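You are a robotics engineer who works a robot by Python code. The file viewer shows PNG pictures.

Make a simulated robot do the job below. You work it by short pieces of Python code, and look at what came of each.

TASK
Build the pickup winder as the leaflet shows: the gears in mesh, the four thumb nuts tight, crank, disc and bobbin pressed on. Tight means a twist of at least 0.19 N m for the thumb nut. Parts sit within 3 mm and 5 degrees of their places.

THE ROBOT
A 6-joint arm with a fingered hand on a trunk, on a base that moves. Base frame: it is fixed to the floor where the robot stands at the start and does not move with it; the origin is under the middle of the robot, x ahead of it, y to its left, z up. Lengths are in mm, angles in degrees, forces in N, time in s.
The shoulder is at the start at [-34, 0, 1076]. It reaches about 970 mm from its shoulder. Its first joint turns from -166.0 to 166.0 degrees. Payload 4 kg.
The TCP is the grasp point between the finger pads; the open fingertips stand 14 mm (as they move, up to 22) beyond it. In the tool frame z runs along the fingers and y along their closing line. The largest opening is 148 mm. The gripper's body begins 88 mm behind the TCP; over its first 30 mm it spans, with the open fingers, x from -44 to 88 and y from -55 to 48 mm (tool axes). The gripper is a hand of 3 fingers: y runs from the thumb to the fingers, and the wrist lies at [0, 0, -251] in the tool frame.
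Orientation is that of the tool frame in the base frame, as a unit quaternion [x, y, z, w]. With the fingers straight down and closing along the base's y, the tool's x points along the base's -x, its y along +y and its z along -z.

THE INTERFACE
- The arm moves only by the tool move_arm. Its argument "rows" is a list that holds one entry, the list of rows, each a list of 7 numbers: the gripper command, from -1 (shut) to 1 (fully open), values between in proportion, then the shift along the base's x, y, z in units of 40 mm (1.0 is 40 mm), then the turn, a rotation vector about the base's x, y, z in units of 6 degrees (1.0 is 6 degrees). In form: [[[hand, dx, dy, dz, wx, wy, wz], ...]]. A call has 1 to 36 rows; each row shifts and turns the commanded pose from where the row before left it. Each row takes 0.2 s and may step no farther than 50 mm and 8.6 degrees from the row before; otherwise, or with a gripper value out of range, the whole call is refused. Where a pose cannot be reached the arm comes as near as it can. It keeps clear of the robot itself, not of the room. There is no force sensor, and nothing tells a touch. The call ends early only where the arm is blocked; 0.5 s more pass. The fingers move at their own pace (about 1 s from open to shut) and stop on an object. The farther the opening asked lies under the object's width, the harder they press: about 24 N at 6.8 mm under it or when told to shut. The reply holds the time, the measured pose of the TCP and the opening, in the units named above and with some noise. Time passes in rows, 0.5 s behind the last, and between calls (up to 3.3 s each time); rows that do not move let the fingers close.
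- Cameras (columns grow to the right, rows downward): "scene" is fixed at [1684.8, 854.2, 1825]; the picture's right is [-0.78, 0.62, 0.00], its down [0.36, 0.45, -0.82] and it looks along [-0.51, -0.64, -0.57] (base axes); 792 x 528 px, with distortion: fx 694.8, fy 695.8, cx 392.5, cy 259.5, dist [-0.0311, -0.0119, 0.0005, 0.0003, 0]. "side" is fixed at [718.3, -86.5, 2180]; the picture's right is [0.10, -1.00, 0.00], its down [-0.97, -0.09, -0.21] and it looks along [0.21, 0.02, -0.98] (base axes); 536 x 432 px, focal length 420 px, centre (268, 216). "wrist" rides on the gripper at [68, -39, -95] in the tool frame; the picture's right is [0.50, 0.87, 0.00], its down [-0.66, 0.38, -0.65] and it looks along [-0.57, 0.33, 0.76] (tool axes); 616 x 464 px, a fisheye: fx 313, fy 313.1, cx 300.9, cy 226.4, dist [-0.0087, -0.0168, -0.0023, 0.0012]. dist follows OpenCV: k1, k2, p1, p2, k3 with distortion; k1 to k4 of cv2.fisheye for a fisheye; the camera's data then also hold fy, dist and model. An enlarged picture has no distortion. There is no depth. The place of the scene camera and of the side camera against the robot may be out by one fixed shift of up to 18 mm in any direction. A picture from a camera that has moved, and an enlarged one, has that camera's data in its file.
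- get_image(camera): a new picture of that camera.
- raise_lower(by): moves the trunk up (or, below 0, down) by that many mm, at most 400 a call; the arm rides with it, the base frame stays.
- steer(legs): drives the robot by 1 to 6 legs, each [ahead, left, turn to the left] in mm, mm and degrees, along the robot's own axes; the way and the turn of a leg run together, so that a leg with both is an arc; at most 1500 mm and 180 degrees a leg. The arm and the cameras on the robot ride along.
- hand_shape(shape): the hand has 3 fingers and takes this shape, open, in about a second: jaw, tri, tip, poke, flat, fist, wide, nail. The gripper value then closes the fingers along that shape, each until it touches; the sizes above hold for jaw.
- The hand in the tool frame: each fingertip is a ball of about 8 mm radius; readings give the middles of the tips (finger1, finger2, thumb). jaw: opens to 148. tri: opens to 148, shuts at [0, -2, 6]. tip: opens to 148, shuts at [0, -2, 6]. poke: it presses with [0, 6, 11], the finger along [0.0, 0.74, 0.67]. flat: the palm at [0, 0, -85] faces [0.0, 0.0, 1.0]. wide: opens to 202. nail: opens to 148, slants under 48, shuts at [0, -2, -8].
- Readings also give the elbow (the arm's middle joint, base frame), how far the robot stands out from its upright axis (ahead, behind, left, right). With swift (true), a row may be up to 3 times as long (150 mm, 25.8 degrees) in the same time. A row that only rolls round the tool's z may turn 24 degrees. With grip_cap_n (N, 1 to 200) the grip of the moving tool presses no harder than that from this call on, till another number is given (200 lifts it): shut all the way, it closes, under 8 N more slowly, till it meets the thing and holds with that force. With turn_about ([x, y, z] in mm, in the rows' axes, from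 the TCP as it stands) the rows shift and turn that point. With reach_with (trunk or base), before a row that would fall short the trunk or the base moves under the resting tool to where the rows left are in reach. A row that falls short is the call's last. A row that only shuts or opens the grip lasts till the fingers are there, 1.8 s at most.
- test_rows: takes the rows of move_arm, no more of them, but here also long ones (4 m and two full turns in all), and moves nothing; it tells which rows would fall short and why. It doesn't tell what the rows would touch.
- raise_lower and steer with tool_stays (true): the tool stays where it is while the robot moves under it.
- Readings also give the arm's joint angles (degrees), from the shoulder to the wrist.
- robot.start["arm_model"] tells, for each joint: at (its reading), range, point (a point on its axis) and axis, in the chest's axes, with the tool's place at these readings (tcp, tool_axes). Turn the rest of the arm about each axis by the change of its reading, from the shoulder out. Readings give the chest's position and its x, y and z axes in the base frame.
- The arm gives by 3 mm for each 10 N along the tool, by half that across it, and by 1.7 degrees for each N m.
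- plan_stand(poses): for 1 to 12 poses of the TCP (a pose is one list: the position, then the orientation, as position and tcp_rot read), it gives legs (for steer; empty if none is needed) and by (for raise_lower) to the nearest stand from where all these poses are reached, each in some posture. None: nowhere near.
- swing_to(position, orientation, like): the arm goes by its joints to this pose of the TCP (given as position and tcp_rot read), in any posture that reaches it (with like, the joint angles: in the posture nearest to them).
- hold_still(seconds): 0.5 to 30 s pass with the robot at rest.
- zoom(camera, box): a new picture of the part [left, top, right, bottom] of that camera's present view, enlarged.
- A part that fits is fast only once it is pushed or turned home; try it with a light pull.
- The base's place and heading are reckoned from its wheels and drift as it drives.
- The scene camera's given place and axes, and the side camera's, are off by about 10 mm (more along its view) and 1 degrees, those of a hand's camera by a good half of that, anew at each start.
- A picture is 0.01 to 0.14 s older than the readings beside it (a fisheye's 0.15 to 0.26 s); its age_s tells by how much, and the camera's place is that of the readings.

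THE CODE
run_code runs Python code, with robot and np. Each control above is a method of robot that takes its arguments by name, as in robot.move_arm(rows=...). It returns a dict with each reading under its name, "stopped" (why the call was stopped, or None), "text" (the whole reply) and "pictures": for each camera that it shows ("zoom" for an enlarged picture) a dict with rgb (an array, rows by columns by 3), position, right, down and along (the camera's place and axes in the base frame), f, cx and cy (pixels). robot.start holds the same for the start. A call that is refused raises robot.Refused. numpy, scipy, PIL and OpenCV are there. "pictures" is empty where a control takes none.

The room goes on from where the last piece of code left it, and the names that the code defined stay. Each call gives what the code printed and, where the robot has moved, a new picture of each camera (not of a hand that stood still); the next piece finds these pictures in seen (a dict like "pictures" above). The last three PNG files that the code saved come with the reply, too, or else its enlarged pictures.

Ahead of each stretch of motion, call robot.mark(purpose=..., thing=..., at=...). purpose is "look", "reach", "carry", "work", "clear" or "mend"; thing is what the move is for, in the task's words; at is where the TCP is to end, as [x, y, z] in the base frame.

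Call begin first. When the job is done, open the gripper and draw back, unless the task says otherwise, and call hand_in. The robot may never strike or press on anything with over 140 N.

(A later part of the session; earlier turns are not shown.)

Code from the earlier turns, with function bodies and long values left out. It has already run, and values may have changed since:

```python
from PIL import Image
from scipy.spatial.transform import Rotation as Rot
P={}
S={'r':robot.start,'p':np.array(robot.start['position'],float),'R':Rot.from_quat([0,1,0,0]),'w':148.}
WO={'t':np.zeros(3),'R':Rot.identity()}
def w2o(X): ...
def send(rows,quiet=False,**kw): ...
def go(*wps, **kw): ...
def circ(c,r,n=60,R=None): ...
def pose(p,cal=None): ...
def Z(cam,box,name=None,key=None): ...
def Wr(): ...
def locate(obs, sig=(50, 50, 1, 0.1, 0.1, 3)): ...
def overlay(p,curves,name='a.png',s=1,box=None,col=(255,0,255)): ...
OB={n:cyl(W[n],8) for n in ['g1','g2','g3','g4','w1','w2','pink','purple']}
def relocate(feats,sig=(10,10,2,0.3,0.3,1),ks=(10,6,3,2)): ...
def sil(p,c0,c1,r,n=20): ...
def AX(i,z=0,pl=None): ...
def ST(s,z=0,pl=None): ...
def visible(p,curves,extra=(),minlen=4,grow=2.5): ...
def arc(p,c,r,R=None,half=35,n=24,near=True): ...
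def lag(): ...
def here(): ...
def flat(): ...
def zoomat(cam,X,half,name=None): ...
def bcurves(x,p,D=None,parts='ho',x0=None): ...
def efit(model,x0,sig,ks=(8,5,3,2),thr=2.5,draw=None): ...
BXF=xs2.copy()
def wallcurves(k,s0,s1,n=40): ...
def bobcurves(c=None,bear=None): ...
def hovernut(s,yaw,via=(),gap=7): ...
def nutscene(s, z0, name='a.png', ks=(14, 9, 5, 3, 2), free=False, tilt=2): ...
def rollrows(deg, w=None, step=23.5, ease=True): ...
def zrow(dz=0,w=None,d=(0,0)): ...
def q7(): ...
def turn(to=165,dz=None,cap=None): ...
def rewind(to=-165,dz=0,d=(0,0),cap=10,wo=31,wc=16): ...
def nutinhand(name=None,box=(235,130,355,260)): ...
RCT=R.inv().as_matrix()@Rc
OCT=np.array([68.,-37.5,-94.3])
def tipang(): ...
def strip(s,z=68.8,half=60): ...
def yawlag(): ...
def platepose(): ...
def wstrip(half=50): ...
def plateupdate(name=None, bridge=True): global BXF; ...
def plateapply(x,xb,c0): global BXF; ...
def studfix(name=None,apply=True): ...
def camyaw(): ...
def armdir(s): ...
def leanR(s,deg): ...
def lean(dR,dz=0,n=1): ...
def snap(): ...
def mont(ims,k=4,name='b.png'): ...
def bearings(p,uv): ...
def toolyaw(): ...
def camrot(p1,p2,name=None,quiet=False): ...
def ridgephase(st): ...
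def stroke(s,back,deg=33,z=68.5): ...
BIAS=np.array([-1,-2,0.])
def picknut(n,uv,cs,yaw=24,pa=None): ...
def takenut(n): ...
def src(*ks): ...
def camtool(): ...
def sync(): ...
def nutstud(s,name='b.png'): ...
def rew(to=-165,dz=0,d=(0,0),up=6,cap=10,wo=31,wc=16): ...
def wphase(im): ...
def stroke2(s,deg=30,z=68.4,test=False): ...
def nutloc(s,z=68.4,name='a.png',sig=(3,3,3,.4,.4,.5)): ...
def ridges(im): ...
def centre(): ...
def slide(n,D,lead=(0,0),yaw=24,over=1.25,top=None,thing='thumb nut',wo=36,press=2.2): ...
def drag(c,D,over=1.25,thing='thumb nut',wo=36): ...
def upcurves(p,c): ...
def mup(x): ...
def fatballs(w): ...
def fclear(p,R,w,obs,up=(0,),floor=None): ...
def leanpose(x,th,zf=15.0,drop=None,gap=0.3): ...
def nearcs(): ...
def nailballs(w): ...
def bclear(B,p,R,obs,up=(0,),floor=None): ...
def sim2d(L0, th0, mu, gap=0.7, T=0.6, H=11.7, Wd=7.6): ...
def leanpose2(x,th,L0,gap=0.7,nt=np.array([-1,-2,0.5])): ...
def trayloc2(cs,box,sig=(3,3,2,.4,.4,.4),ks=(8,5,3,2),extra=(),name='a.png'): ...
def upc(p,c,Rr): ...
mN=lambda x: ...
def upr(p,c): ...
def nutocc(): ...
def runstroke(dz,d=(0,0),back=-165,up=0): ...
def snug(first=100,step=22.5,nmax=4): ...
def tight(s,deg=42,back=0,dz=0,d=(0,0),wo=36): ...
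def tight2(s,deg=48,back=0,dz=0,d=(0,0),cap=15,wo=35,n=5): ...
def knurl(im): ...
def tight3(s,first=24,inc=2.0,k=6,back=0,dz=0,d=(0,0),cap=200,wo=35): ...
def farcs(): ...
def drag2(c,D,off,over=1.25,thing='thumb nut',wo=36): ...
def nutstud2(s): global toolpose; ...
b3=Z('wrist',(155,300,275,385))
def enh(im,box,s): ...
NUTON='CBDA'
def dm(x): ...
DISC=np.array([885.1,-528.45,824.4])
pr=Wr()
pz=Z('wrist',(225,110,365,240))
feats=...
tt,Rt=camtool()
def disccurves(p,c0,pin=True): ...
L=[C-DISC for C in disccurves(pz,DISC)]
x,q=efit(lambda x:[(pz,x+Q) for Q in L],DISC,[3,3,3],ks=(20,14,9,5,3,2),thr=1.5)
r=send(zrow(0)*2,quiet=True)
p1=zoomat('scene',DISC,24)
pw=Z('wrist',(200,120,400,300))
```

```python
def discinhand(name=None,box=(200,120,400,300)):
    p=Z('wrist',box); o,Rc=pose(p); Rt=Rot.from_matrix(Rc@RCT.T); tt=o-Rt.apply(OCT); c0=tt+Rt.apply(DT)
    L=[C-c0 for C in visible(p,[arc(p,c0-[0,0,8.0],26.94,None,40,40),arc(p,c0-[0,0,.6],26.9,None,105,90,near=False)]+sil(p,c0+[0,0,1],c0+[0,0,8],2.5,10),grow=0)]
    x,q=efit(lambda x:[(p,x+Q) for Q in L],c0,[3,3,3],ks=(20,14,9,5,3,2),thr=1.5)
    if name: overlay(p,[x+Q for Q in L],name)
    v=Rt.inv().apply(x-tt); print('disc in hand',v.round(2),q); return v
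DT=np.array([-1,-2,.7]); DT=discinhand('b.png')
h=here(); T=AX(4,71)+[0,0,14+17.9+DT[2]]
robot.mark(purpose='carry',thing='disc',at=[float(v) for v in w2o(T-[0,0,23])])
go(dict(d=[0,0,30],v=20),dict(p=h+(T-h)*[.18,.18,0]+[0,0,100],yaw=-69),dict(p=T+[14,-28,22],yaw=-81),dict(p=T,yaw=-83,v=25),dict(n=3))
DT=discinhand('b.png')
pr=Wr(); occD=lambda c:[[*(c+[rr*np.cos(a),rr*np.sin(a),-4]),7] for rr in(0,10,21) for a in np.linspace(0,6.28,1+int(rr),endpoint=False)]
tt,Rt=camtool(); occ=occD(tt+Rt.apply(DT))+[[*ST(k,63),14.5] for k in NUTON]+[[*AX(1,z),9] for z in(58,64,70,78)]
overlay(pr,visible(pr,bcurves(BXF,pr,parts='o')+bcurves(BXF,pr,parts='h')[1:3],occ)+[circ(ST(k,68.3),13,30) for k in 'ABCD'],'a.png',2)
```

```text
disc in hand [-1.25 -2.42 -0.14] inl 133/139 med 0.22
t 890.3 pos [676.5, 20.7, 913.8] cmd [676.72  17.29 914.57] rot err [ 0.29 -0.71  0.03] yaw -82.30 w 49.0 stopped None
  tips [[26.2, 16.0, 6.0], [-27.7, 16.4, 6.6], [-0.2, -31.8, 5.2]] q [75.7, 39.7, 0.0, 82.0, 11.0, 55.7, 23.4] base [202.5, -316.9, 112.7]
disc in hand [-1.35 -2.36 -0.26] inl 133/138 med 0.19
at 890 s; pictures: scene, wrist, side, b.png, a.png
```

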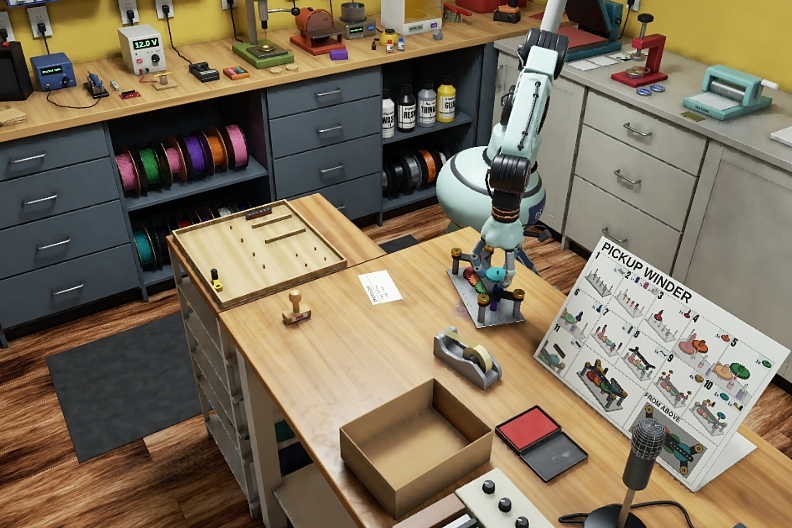

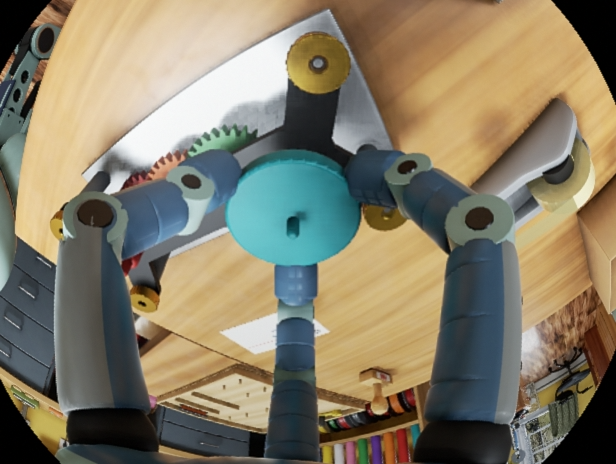

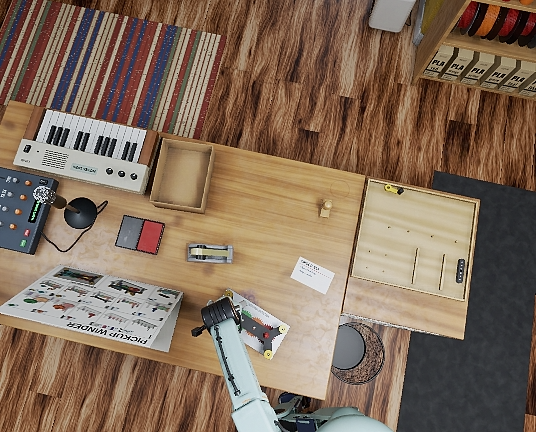

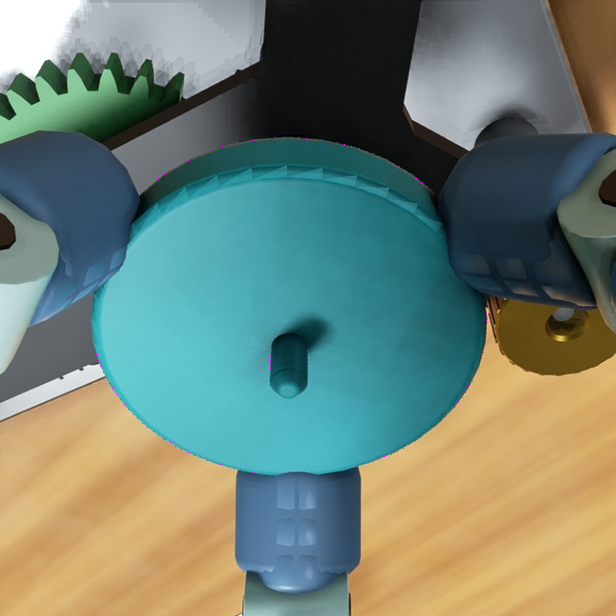

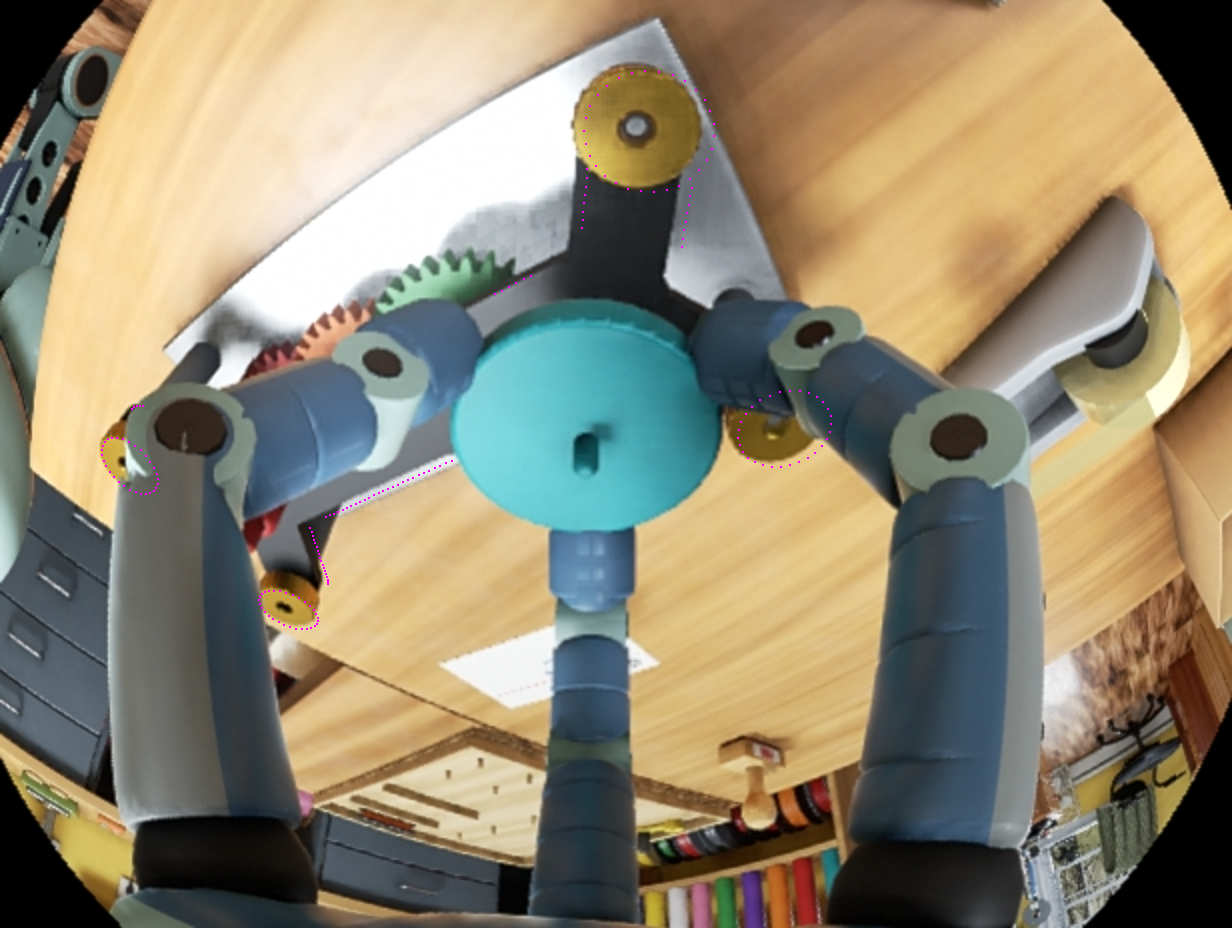

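```python
locate([(pr,ST('D',68.3),(636/2-.25,128/2-.25)),(pr,ST('A',68.3),(283/2-.25,607/2-.25)),(pr,ST('C',68.3),(773/2-.25,425/2-.25))],sig=(5,5,3,.3,.3,.5))
def asmloc(boxes,occ,name='a.png',sig=(3,3,3,.4,.4,.5),ks=(8,5,3,2),more=None):
    pr=Wr(); ps=[pr]+[Z('wrist',b) for b in boxes]; nuts=[[*ST(k,63),14.5] for k in NUTON]; sh=[[*AX(1,z),9] for z in(58,64,70,78)]+[[*AX(4,z),8] for z in(58,62,68)]
    feats=[(p,C) for p in ps for C in visible(p,bcurves(BXF,p,parts='o')+bcurves(BXF,p,parts='h')[1:3],occ+nuts+sh)+visible(p,[arc(p,ST(k,68.0),13.05,None,100,40,near=False) for k in 'ABCD']+[circ(ST(k,68.3),4.05,20) for k in 'ABCD'],occ)+(visible(p,more(p),occ+nuts) if more else [])]
    relocate(feats,sig=sig,ks=ks)
    if name: Image.fromarray(np.hstack([np.array(overlay(p,[C for q,C in feats if q is p],None,2 if p is pr else 1))[:616] for p in ps[:3]])).save(name)
def discshaft(name='b.png'):
    global DT
    DT=discinhand(); tt,Rt=camtool(); c=tt+Rt.apply(DT); ew=c-AX(4,0); print('wrist: disc top - shaft',ew,'tool z',Rt.apply([0,0,1]))
    ps=zoomat('scene',(c+AX(4,62))/2,18); rt=np.array(ps['right'])*[1,1,0]; rt/=np.linalg.norm(rt)
    L=[C-c for C in visible(ps,[arc(ps,c-[0,0,8.2],26.94,None,80,70),arc(ps,c-[0,0,.6],26.9,None,80,70,near=False)]+sil(ps,c+[0,0,1],c+[0,0,8],2.5,10),grow=1)]
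    x,q=efit(lambda x:[(ps,c+rt*x[0]+[0,0,x[1]]+Q) for Q in L],[0,0],[3,3],ks=(14,9,5,3,2))
    Ls=visible(ps,sil(ps,AX(4,56.5),AX(4,60.5),7.4,10)+[arc(ps,AX(4,56),7.4,None,60,20)],occD(c),grow=1)
    xs,qs=efit(lambda x:[(ps,C+rt*x[0]) for C in Ls],[0],[2],ks=(6,3,2)) if Ls else ([0],'')
    print('scene: disc lateral %.2f (wrist says %.2f), dz %.2f; shaft lateral %.2f'%(ew@rt+x[0],ew@rt,x[1],xs[0]),q,qs)
    if name: overlay(ps,[c+rt*x[0]+[0,0,x[1]]+Q for Q in L]+[C+rt*xs[0] for C in Ls],name)
    return ew
tt,Rt=camtool(); asmloc([(240,0,420,170)],occD(tt+Rt.apply(DT))); ew=discshaft()
```

```text
corr [ 2.25  1.24  1.39  0.06 -0.04 -0.02] res [[-0.3, 0.1], [-0.2, -0.3], [0.6, 0.1]]
reloc [-0.6   0.1  -0.24 -0.27 -0.33 -0.02] inl 239/292 med 0.39 | WO rot [-0.21 -0.37 -0.72] tcp world [689.95  10.87 914.98] odom [676.5, 20.7, 913.8]
disc in hand [-1.27 -2.37 -0.41] inl 131/138 med 0.28
wrist: disc top - shaft [ -0.08   1.21 102.85] tool z [ 0.02  0.   -1.  ]
scene: disc lateral 0.72 (wrist says 0.82), dz 0.19; shaft lateral 0.24 inl 85/97 med 0.49 inl 25/40 med 0.50
at 890 s; pictures: a.png, b.png
```

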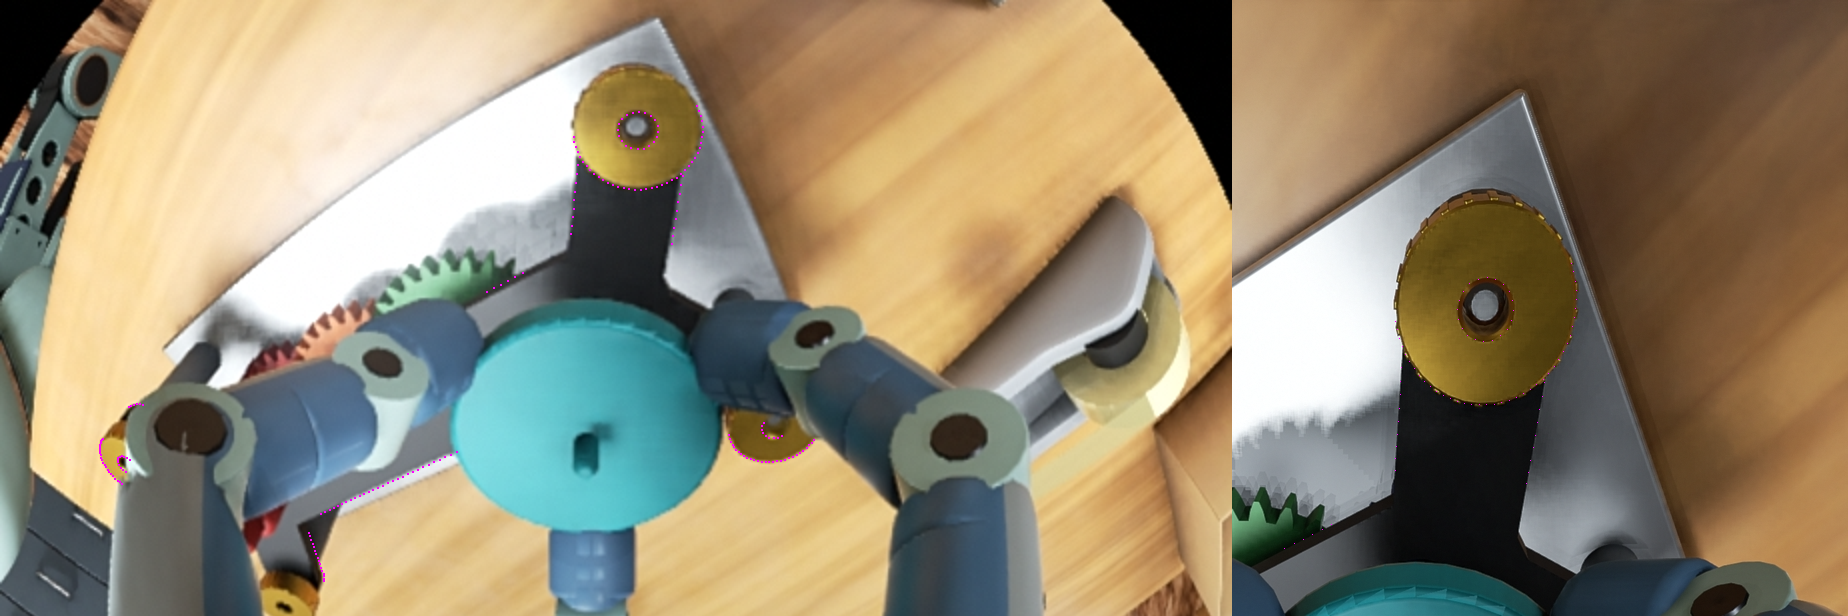

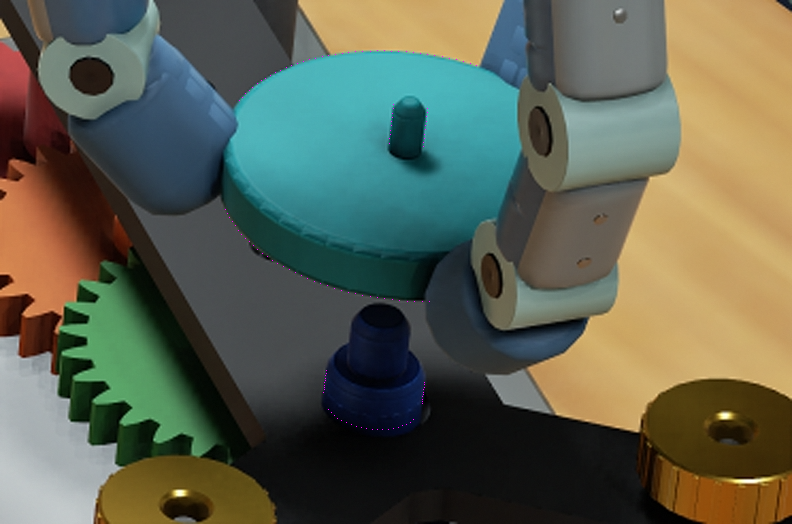

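```python
flat(); go(dict(d=[0,-1.0,-11.5],v=8),dict(n=3))
tt,Rt=camtool(); asmloc([(240,0,420,170)],occD(tt+Rt.apply(DT)),None); ew=discshaft(); flat()
```

```text
t 891.6 pos [676.4, 18.4, 903.0] cmd [676.73  16.29 903.07] rot err [ 0.29 -0.71  0.03] yaw -82.30 w 49.4 stopped None
  tips [[26.2, 16.0, 6.0], [-28.1, 15.7, 5.1], [-0.2, -31.8, 5.2]] q [75.7, 40.3, 0.0, 82.8, 11.3, 54.2, 23.0] base [202.5, -316.9, 112.7]
reloc [ 0.54 -1.17  0.28 -0.12 -0.25  0.19] inl 237/306 med 0.38 | WO rot [-0.12 -0.25 -0.53] tcp world [690.36   7.4  904.46] odom [676.4, 18.4, 903.0]
disc in hand [-0.96 -2.51 -0.72] inl 125/139 med 0.41
wrist: disc top - shaft [-0.08 -0.85 92.06] tool z [ 0.02  0.01 -1.  ]
scene: disc lateral -0.44 (wrist says -0.47), dz 0.13; shaft lateral 0.13 inl 73/98 med 0.43 inl 16/30 med 0.32
at 892 s; pictures: scene, wrist, side, b.png
```

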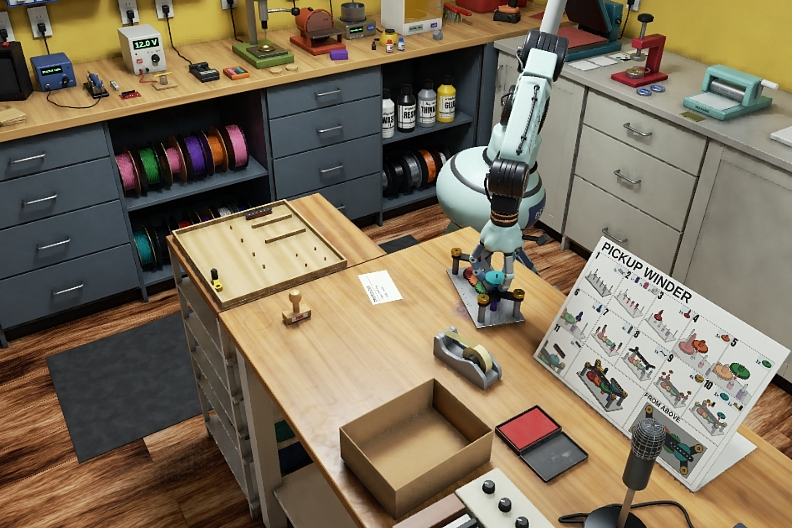

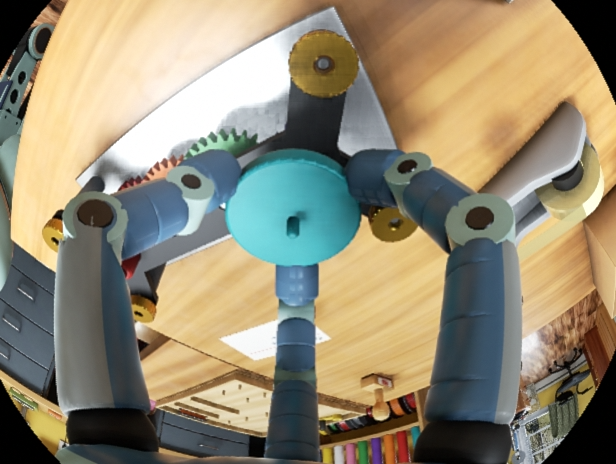

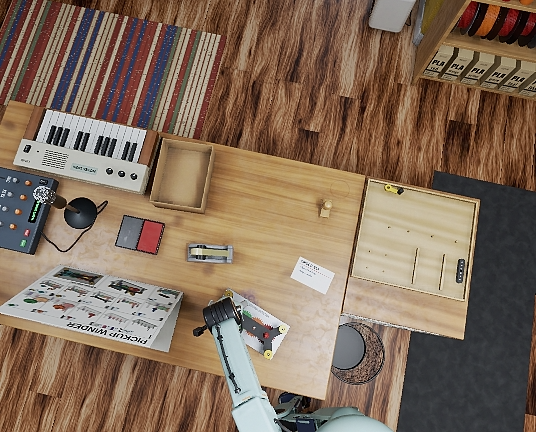

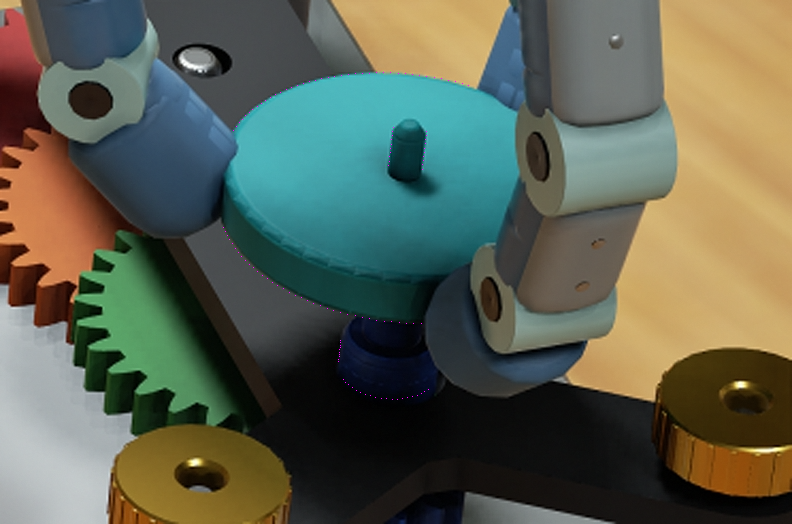

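```python
go(dict(d=[0,0.6,-12.4],n=6),dict(n=3))
tt,Rt=camtool(); asmloc([(240,0,420,170)],occD(tt+Rt.apply(DT)),None); ew=discshaft(); flat(); print(lag())
```

```text
t 893.5 pos [675.3, 18.2, 892.6] cmd [676.73  16.89 890.67] rot err [ 0.29 -0.71  0.03] yaw -82.30 w 49.3 stopped None
  tips [[26.2, 16.0, 6.0], [-28.1, 15.7, 5.1], [-0.2, -31.8, 5.2]] q [75.5, 41.2, 0.0, 83.1, 11.5, 52.9, 22.9] base [202.5, -316.9, 112.7]
reloc [ 0.14  0.17  0.14 -0.04 -0.09 -0.16] inl 246/316 med 0.31 | WO rot [-0.04 -0.09 -0.69] tcp world [689.39   7.39 894.2 ] odom [675.3, 18.2, 892.6]
disc in hand [-1.02 -2.48 -0.94] inl 135/138 med 0.36
wrist: disc top - shaft [-0.08 -0.85 80.81] tool z [ 0.02  0.01 -1.  ]
scene: disc lateral -0.01 (wrist says -0.46), dz 0.06; shaft lateral 0.17 inl 59/97 med 0.28 inl 4/17 med 0.20
[-1.43  1.31  1.93]
at 894 s; pictures: scene, wrist, side, b.png
```

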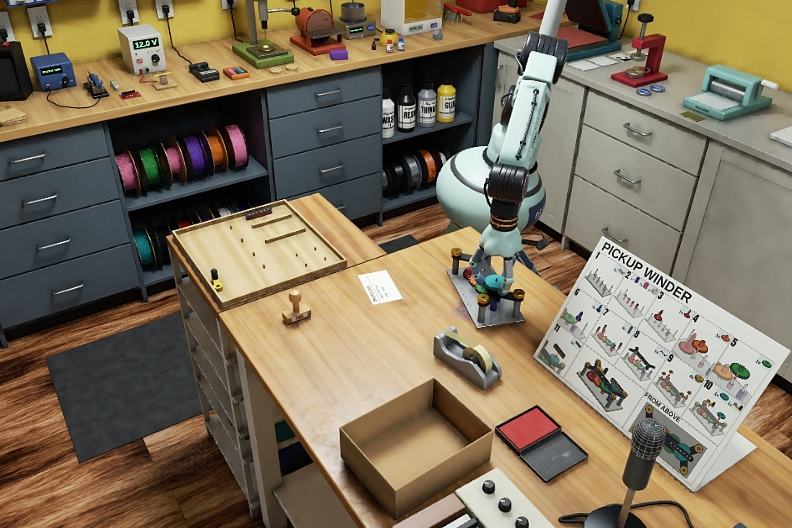

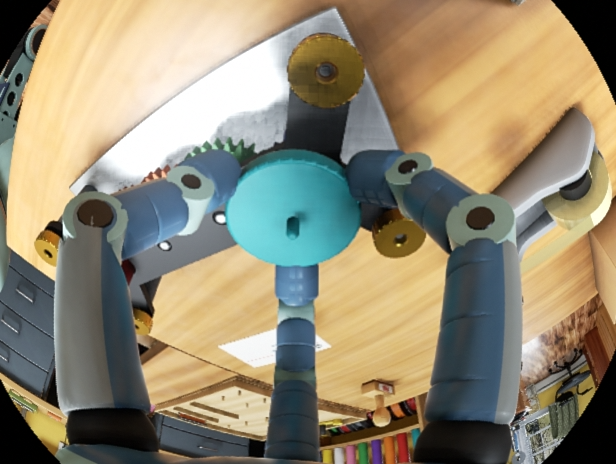

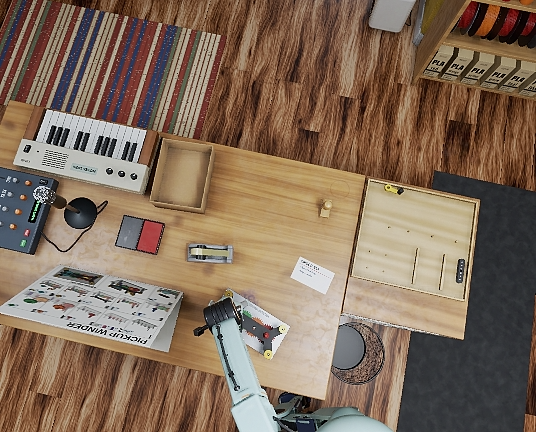

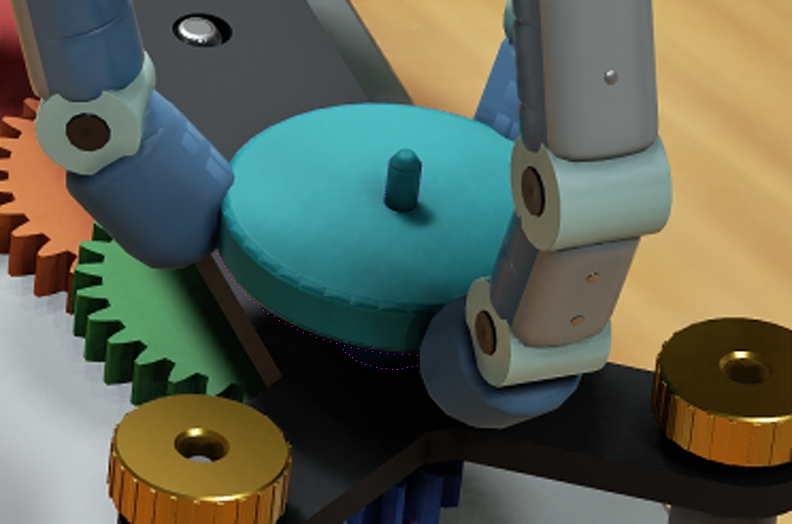

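```python
def discscene(z0=80,name='b.png',tilt=1.5):
    c=AX(4,z0); ps=zoomat('scene',AX(4,76),18); rt=np.array(ps['right'])*[1,1,0]; rt/=np.linalg.norm(rt)
    L=[C-c for C in visible(ps,[arc(ps,c-[0,0,8.2],26.94,None,80,70),arc(ps,c-[0,0,.6],26.9,None,80,70,near=False)]+sil(ps,c+[0,0,1],c+[0,0,8],2.5,10)+[arc(ps,c,2.5,None,60,10)],grow=1)]
    def m(x): Rr=Rot.from_rotvec(np.radians([x[2],x[3],0])); return [(ps,c+rt*x[0]+[0,0,x[1]]+Rr.apply(Q)) for Q in L]
    x,q=efit(m,[0,0,0,0],[2,3,tilt,tilt],ks=(14,9,5,3,2),thr=1.5); print('disc top %.2f lateral %.2f tilt'%(z0+x[1],x[0]),x[2:],q)
    if name: overlay(ps,[C for _,C in m(x)],name)
    return ps
pA=discscene(80.5,None)
robot.mark(purpose='work',thing='disc',at=[float(v) for v in S['p']-[0,0,6]])
go(dict(d=[0,0,-6],n=4),dict(n=3)); pB=discscene(80); print(lag(),discinhand())
```

```text
disc top 81.64 lateral -0.13 tilt [ 0.5  -0.38] inl 95/108 med 0.26
t 895.0 pos [676.0, 17.7, 891.6] cmd [676.73  16.89 884.67] rot err [ 0.39 -0.95  0.03] yaw -82.29 w 50.2 stopped None
  tips [[26.2, 16.0, 6.0], [-26.9, 17.4, 5.2], [0.4, -31.0, 4.7]] q [75.5, 41.2, 0.0, 83.5, 11.6, 52.3, 22.8] base [202.5, -316.9, 112.7]
disc top 81.68 lateral -0.14 tilt [ 1.38 -0.47] inl 93/108 med 0.28
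disc in hand [-0.98 -1.88 -1.76] inl 96/146 med 0.63
[-0.73  0.81  6.93] [-0.98 -1.88 -1.76]
at 895 s; pictures: scene, wrist, side, b.png
```

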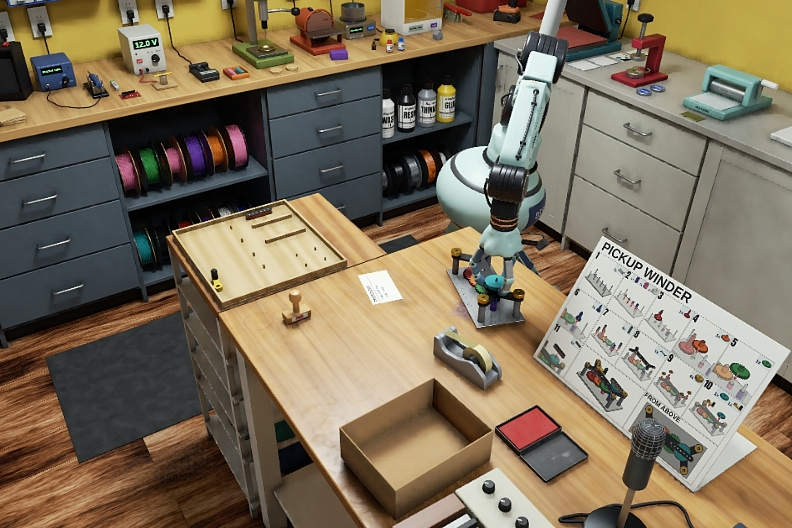

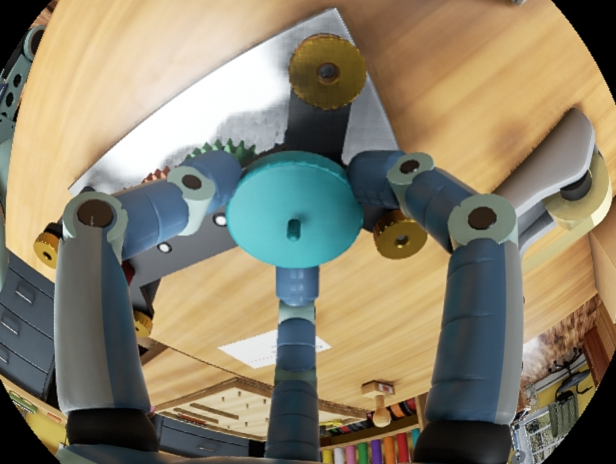

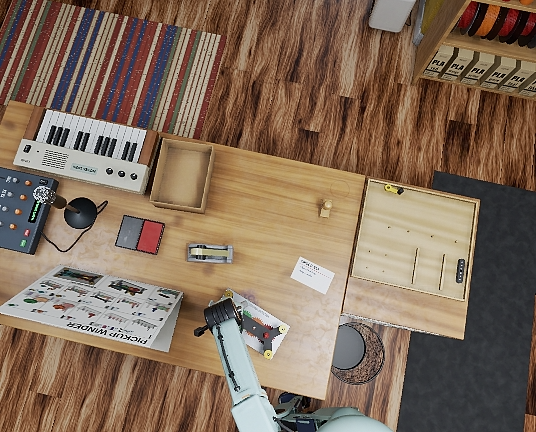

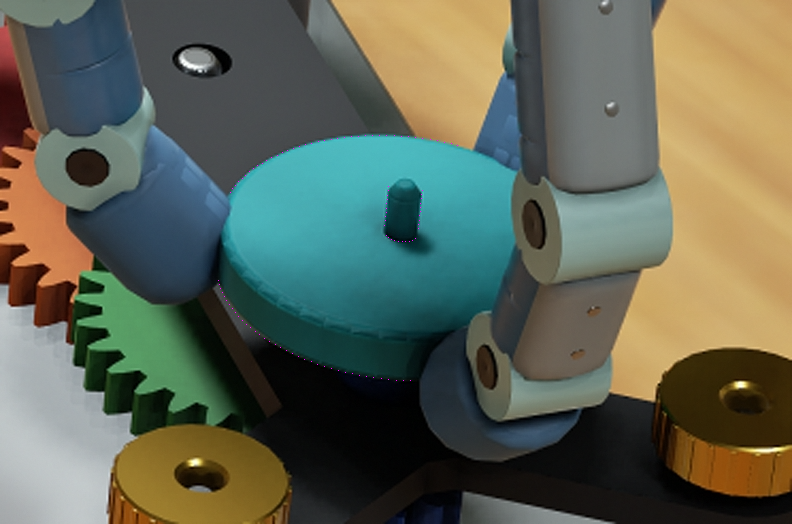

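```python
print(list(P.keys())[-40:])
pb3=dict(b3); pb3['WO']=dict(R=Rot.identity(),t=np.zeros(3)); saveWO=(WO['R'],WO['t'].copy())
Image.fromarray(np.clip(255*(np.array(Image.fromarray(b3['rgb']).crop((390,250,550,420)).resize((960,1020),Image.BICUBIC))/200.)**.6,0,255).astype(np.uint8)).save('a.png')
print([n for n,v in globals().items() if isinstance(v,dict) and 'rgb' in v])
```

```text
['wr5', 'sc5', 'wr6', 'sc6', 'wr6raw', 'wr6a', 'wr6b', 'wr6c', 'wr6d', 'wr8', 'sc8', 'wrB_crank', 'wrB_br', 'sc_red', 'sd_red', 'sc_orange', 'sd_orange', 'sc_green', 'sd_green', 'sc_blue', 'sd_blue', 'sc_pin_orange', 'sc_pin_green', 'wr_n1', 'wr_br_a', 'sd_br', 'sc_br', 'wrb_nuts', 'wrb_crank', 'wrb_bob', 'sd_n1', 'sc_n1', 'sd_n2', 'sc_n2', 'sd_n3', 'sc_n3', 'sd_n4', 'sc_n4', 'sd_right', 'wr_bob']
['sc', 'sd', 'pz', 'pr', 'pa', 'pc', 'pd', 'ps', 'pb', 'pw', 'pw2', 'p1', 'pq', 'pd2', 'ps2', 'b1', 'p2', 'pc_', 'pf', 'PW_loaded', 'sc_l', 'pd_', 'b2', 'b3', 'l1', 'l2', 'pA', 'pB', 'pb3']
at 895 s; pictures: a.png
```

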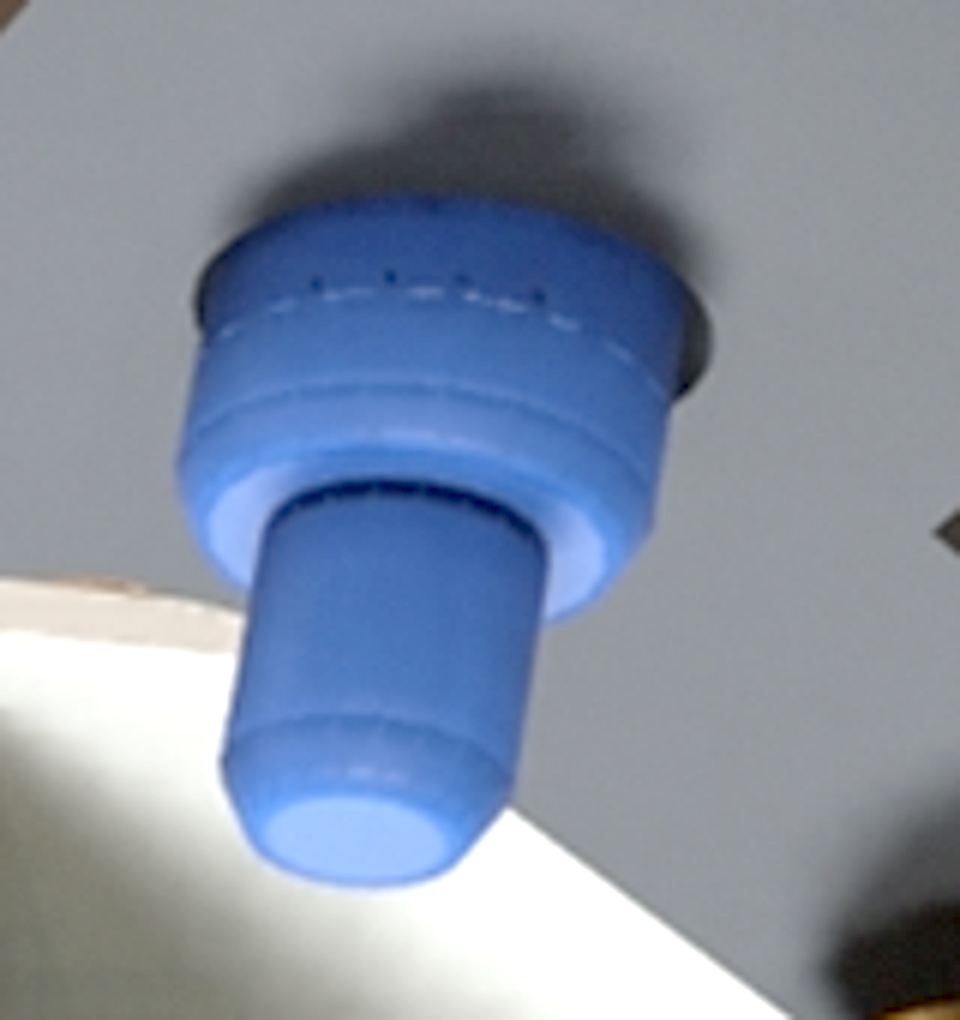

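```python
go(dict(d=[0,0,10.5],n=3),dict(n=3)); pC=discscene(81.7); print(lag(),discinhand())
Image.fromarray(np.hstack([pB['rgb'],pC['rgb']])).save('a.png')
```

```text
t 896.3 pos [676.1, 17.7, 895.6] cmd [676.73  16.89 895.17] rot err [ 0.38 -0.79  0.03] yaw -82.29 w 50.0 stopped None
  tips [[26.2, 16.0, 6.0], [-27.3, 17.4, 5.4], [0.4, -31.0, 4.7]] q [75.6, 40.8, 0.0, 83.3, 11.5, 53.1, 22.8] base [202.5, -316.9, 112.7]
disc top 82.15 lateral -1.24 tilt [-3.49  4.01] inl 40/108 med 0.41
disc in hand [-1.1  -2.04 -0.55] inl 95/143 med 0.61
[-0.63  0.81  0.43] [-1.1  -2.04 -0.55]
at 896 s; pictures: scene, wrist, side, b.png, a.png
```

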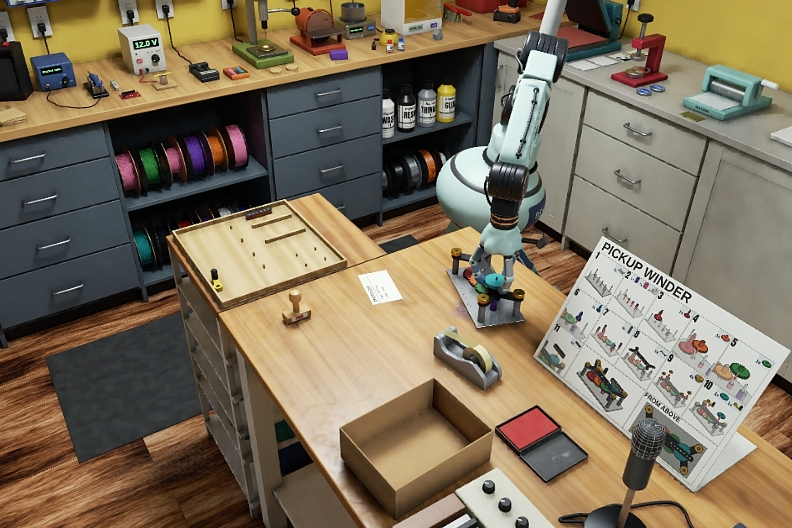

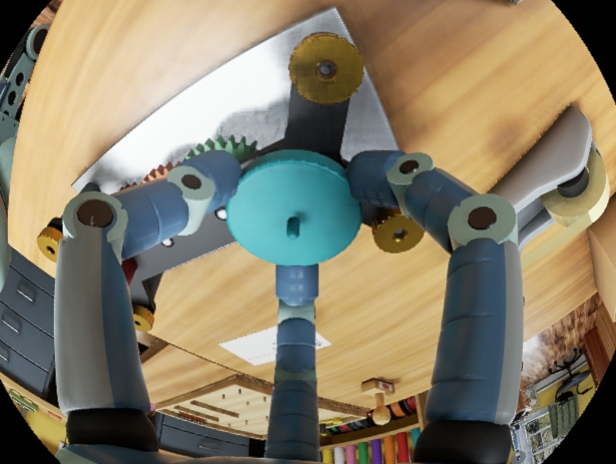

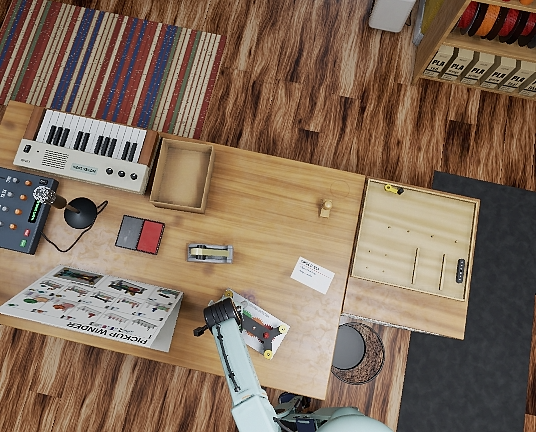

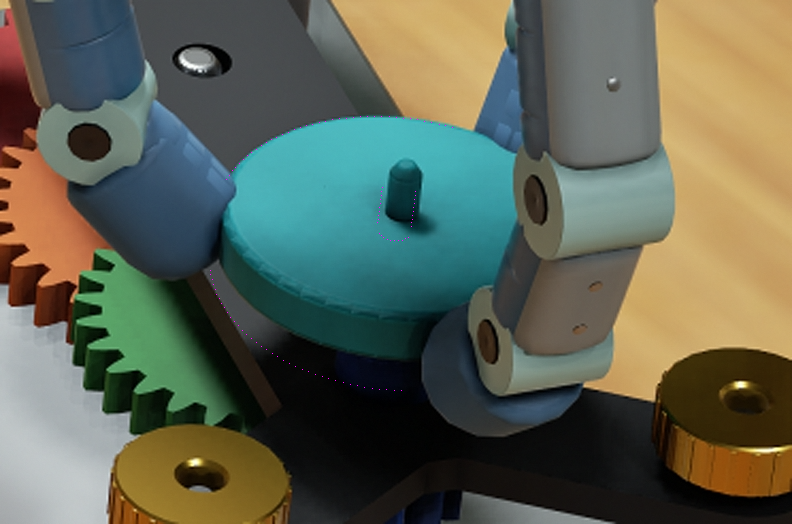

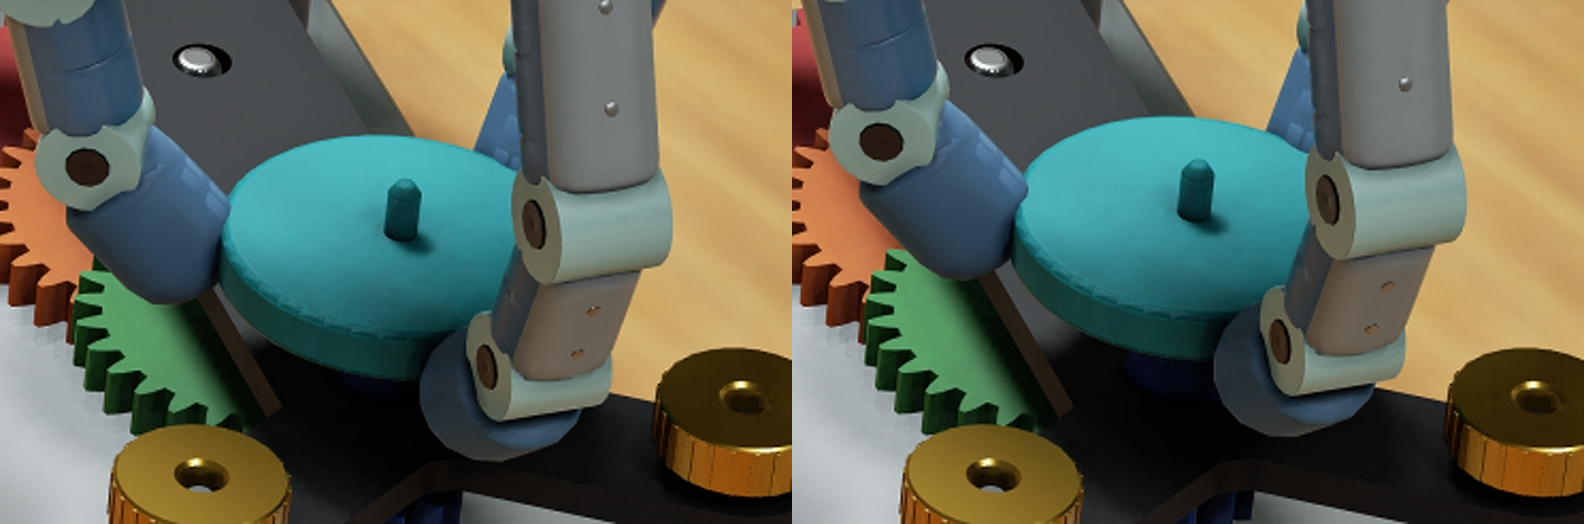

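```python
pU=zoomat('scene',AX(4,42),18)
go(dict(d=[0,0,-6.0],n=3),dict(n=3)); pD=zoomat('scene',AX(4,42),18); pC2=discscene(81.7)
g_=lambda p:np.clip(255*(p['rgb']/220.)**.6,0,255).astype(np.uint8)
Image.fromarray(np.hstack([g_(pU),g_(pD)])).save('a.png')
```

```text
t 897.6 pos [675.9, 18.1, 892.0] cmd [676.73  16.89 889.17] rot err [ 0.44 -0.54  0.03] yaw -82.29 w 50.2 stopped None
  tips [[26.2, 16.0, 6.0], [-27.7, 15.8, 5.5], [0.4, -31.0, 4.7]] q [75.6, 41.3, 0.0, 83.0, 11.6, 53.0, 22.7] base [202.5, -316.9, 112.7]
disc top 81.44 lateral -0.67 tilt [1.28 0.1 ] inl 94/109 med 0.25
at 898 s; pictures: scene, wrist, side, b.png, a.png
```

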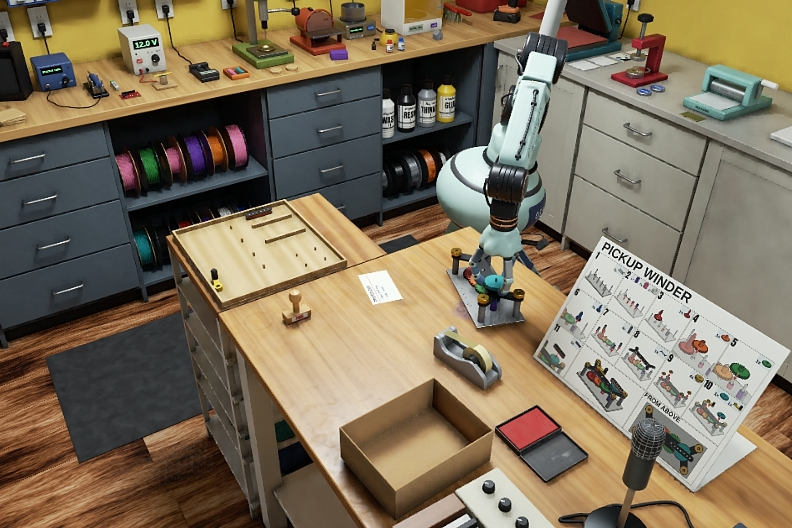

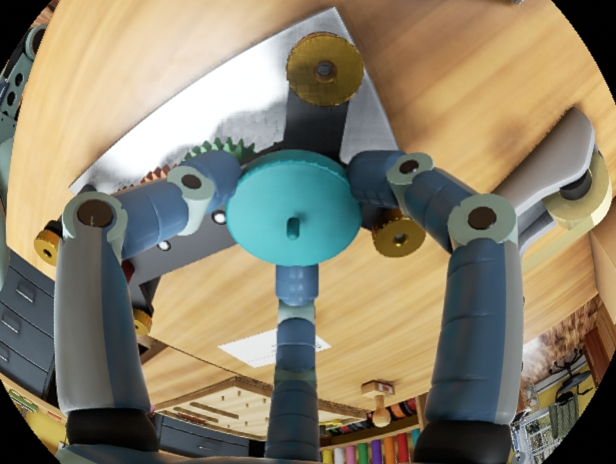

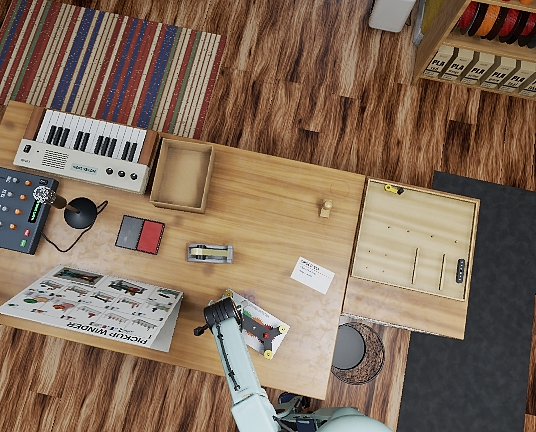

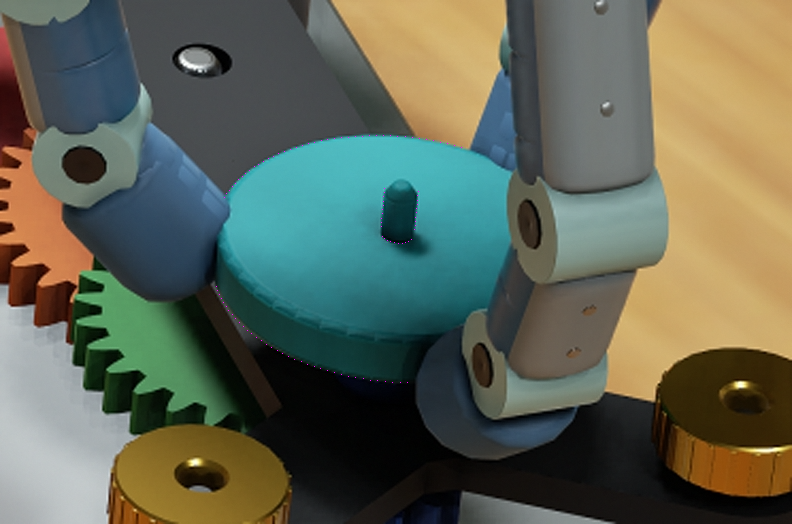

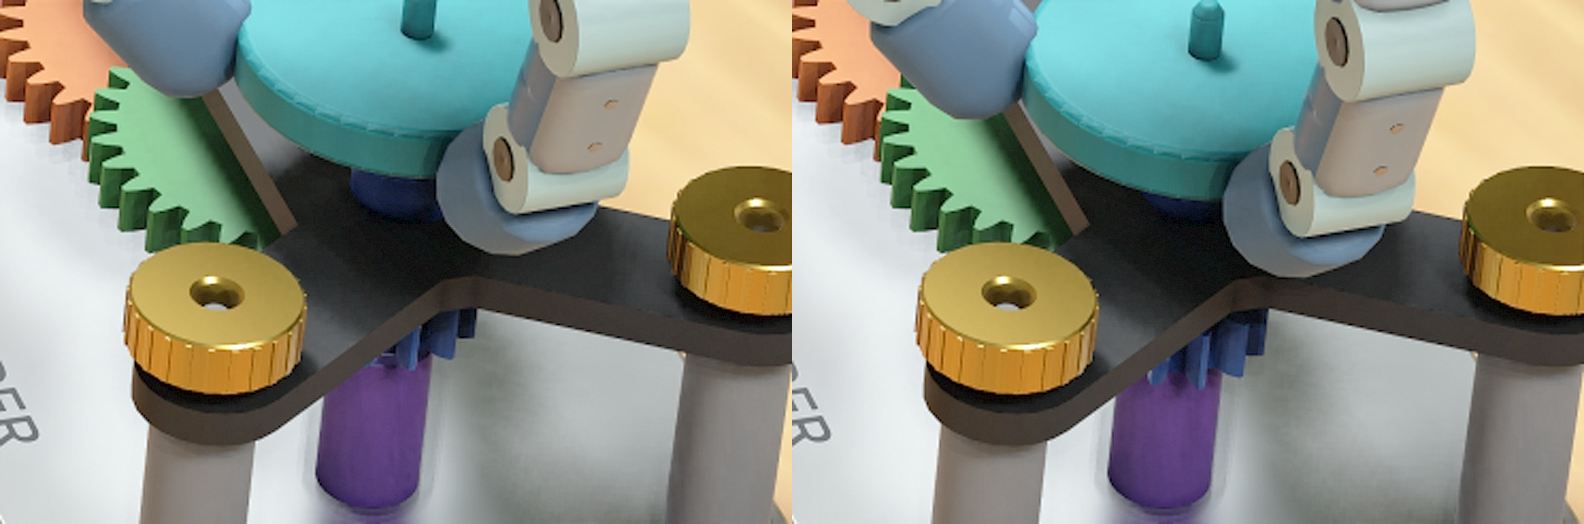

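```python
send(zrow(0,38),quiet=True,grip_cap_n=200)
go(dict(d=[0,0,-11],n=4),dict(n=2)); pE=discscene(81.5); print(lag(),discinhand())
go(dict(d=[0,0,12.0],n=2),quiet=True); send(zrow(0,66)+zrow(0)*2); pF=discscene(81.5,'a.png')
```

```text
t 899.6 pos [676.6, 19.4, 889.4] cmd [676.73  16.89 878.17] rot err [ 0.47 -1.02  0.03] yaw -82.29 w 50.8 stopped None
  tips [[26.7, 14.5, 4.0], [-27.6, 16.1, 3.6], [0.4, -31.0, 4.7]] q [75.4, 41.6, 0.0, 83.1, 11.5, 52.3, 22.8] base [202.5, -316.9, 112.7]
disc top 80.90 lateral 0.04 tilt [ 0.68 -0.41] inl 95/113 med 0.31
disc in hand [-0.99 -2.07 -3.05] inl 128/142 med 0.36
[-0.13  2.51 11.23] [-0.99 -2.07 -3.05]
t 902.1 pos [675.3, 18.0, 891.0] cmd [676.73  16.89 890.17] rot err [ 0.22 -0.8  -0.13] yaw -82.46 w 47.2 stopped None
  tips [[26.9, 15.9, 4.8], [-26.9, 15.8, 6.7], [0.3, -29.3, 5.0]] q [75.4, 41.4, 0.0, 83.1, 11.4, 52.9, 23.0] base [202.5, -316.9, 112.7]
disc top 81.87 lateral 0.46 tilt [-0.07  0.13] inl 88/106 med 0.26
at 902 s; pictures: scene, wrist, side, b.png, a.png
```

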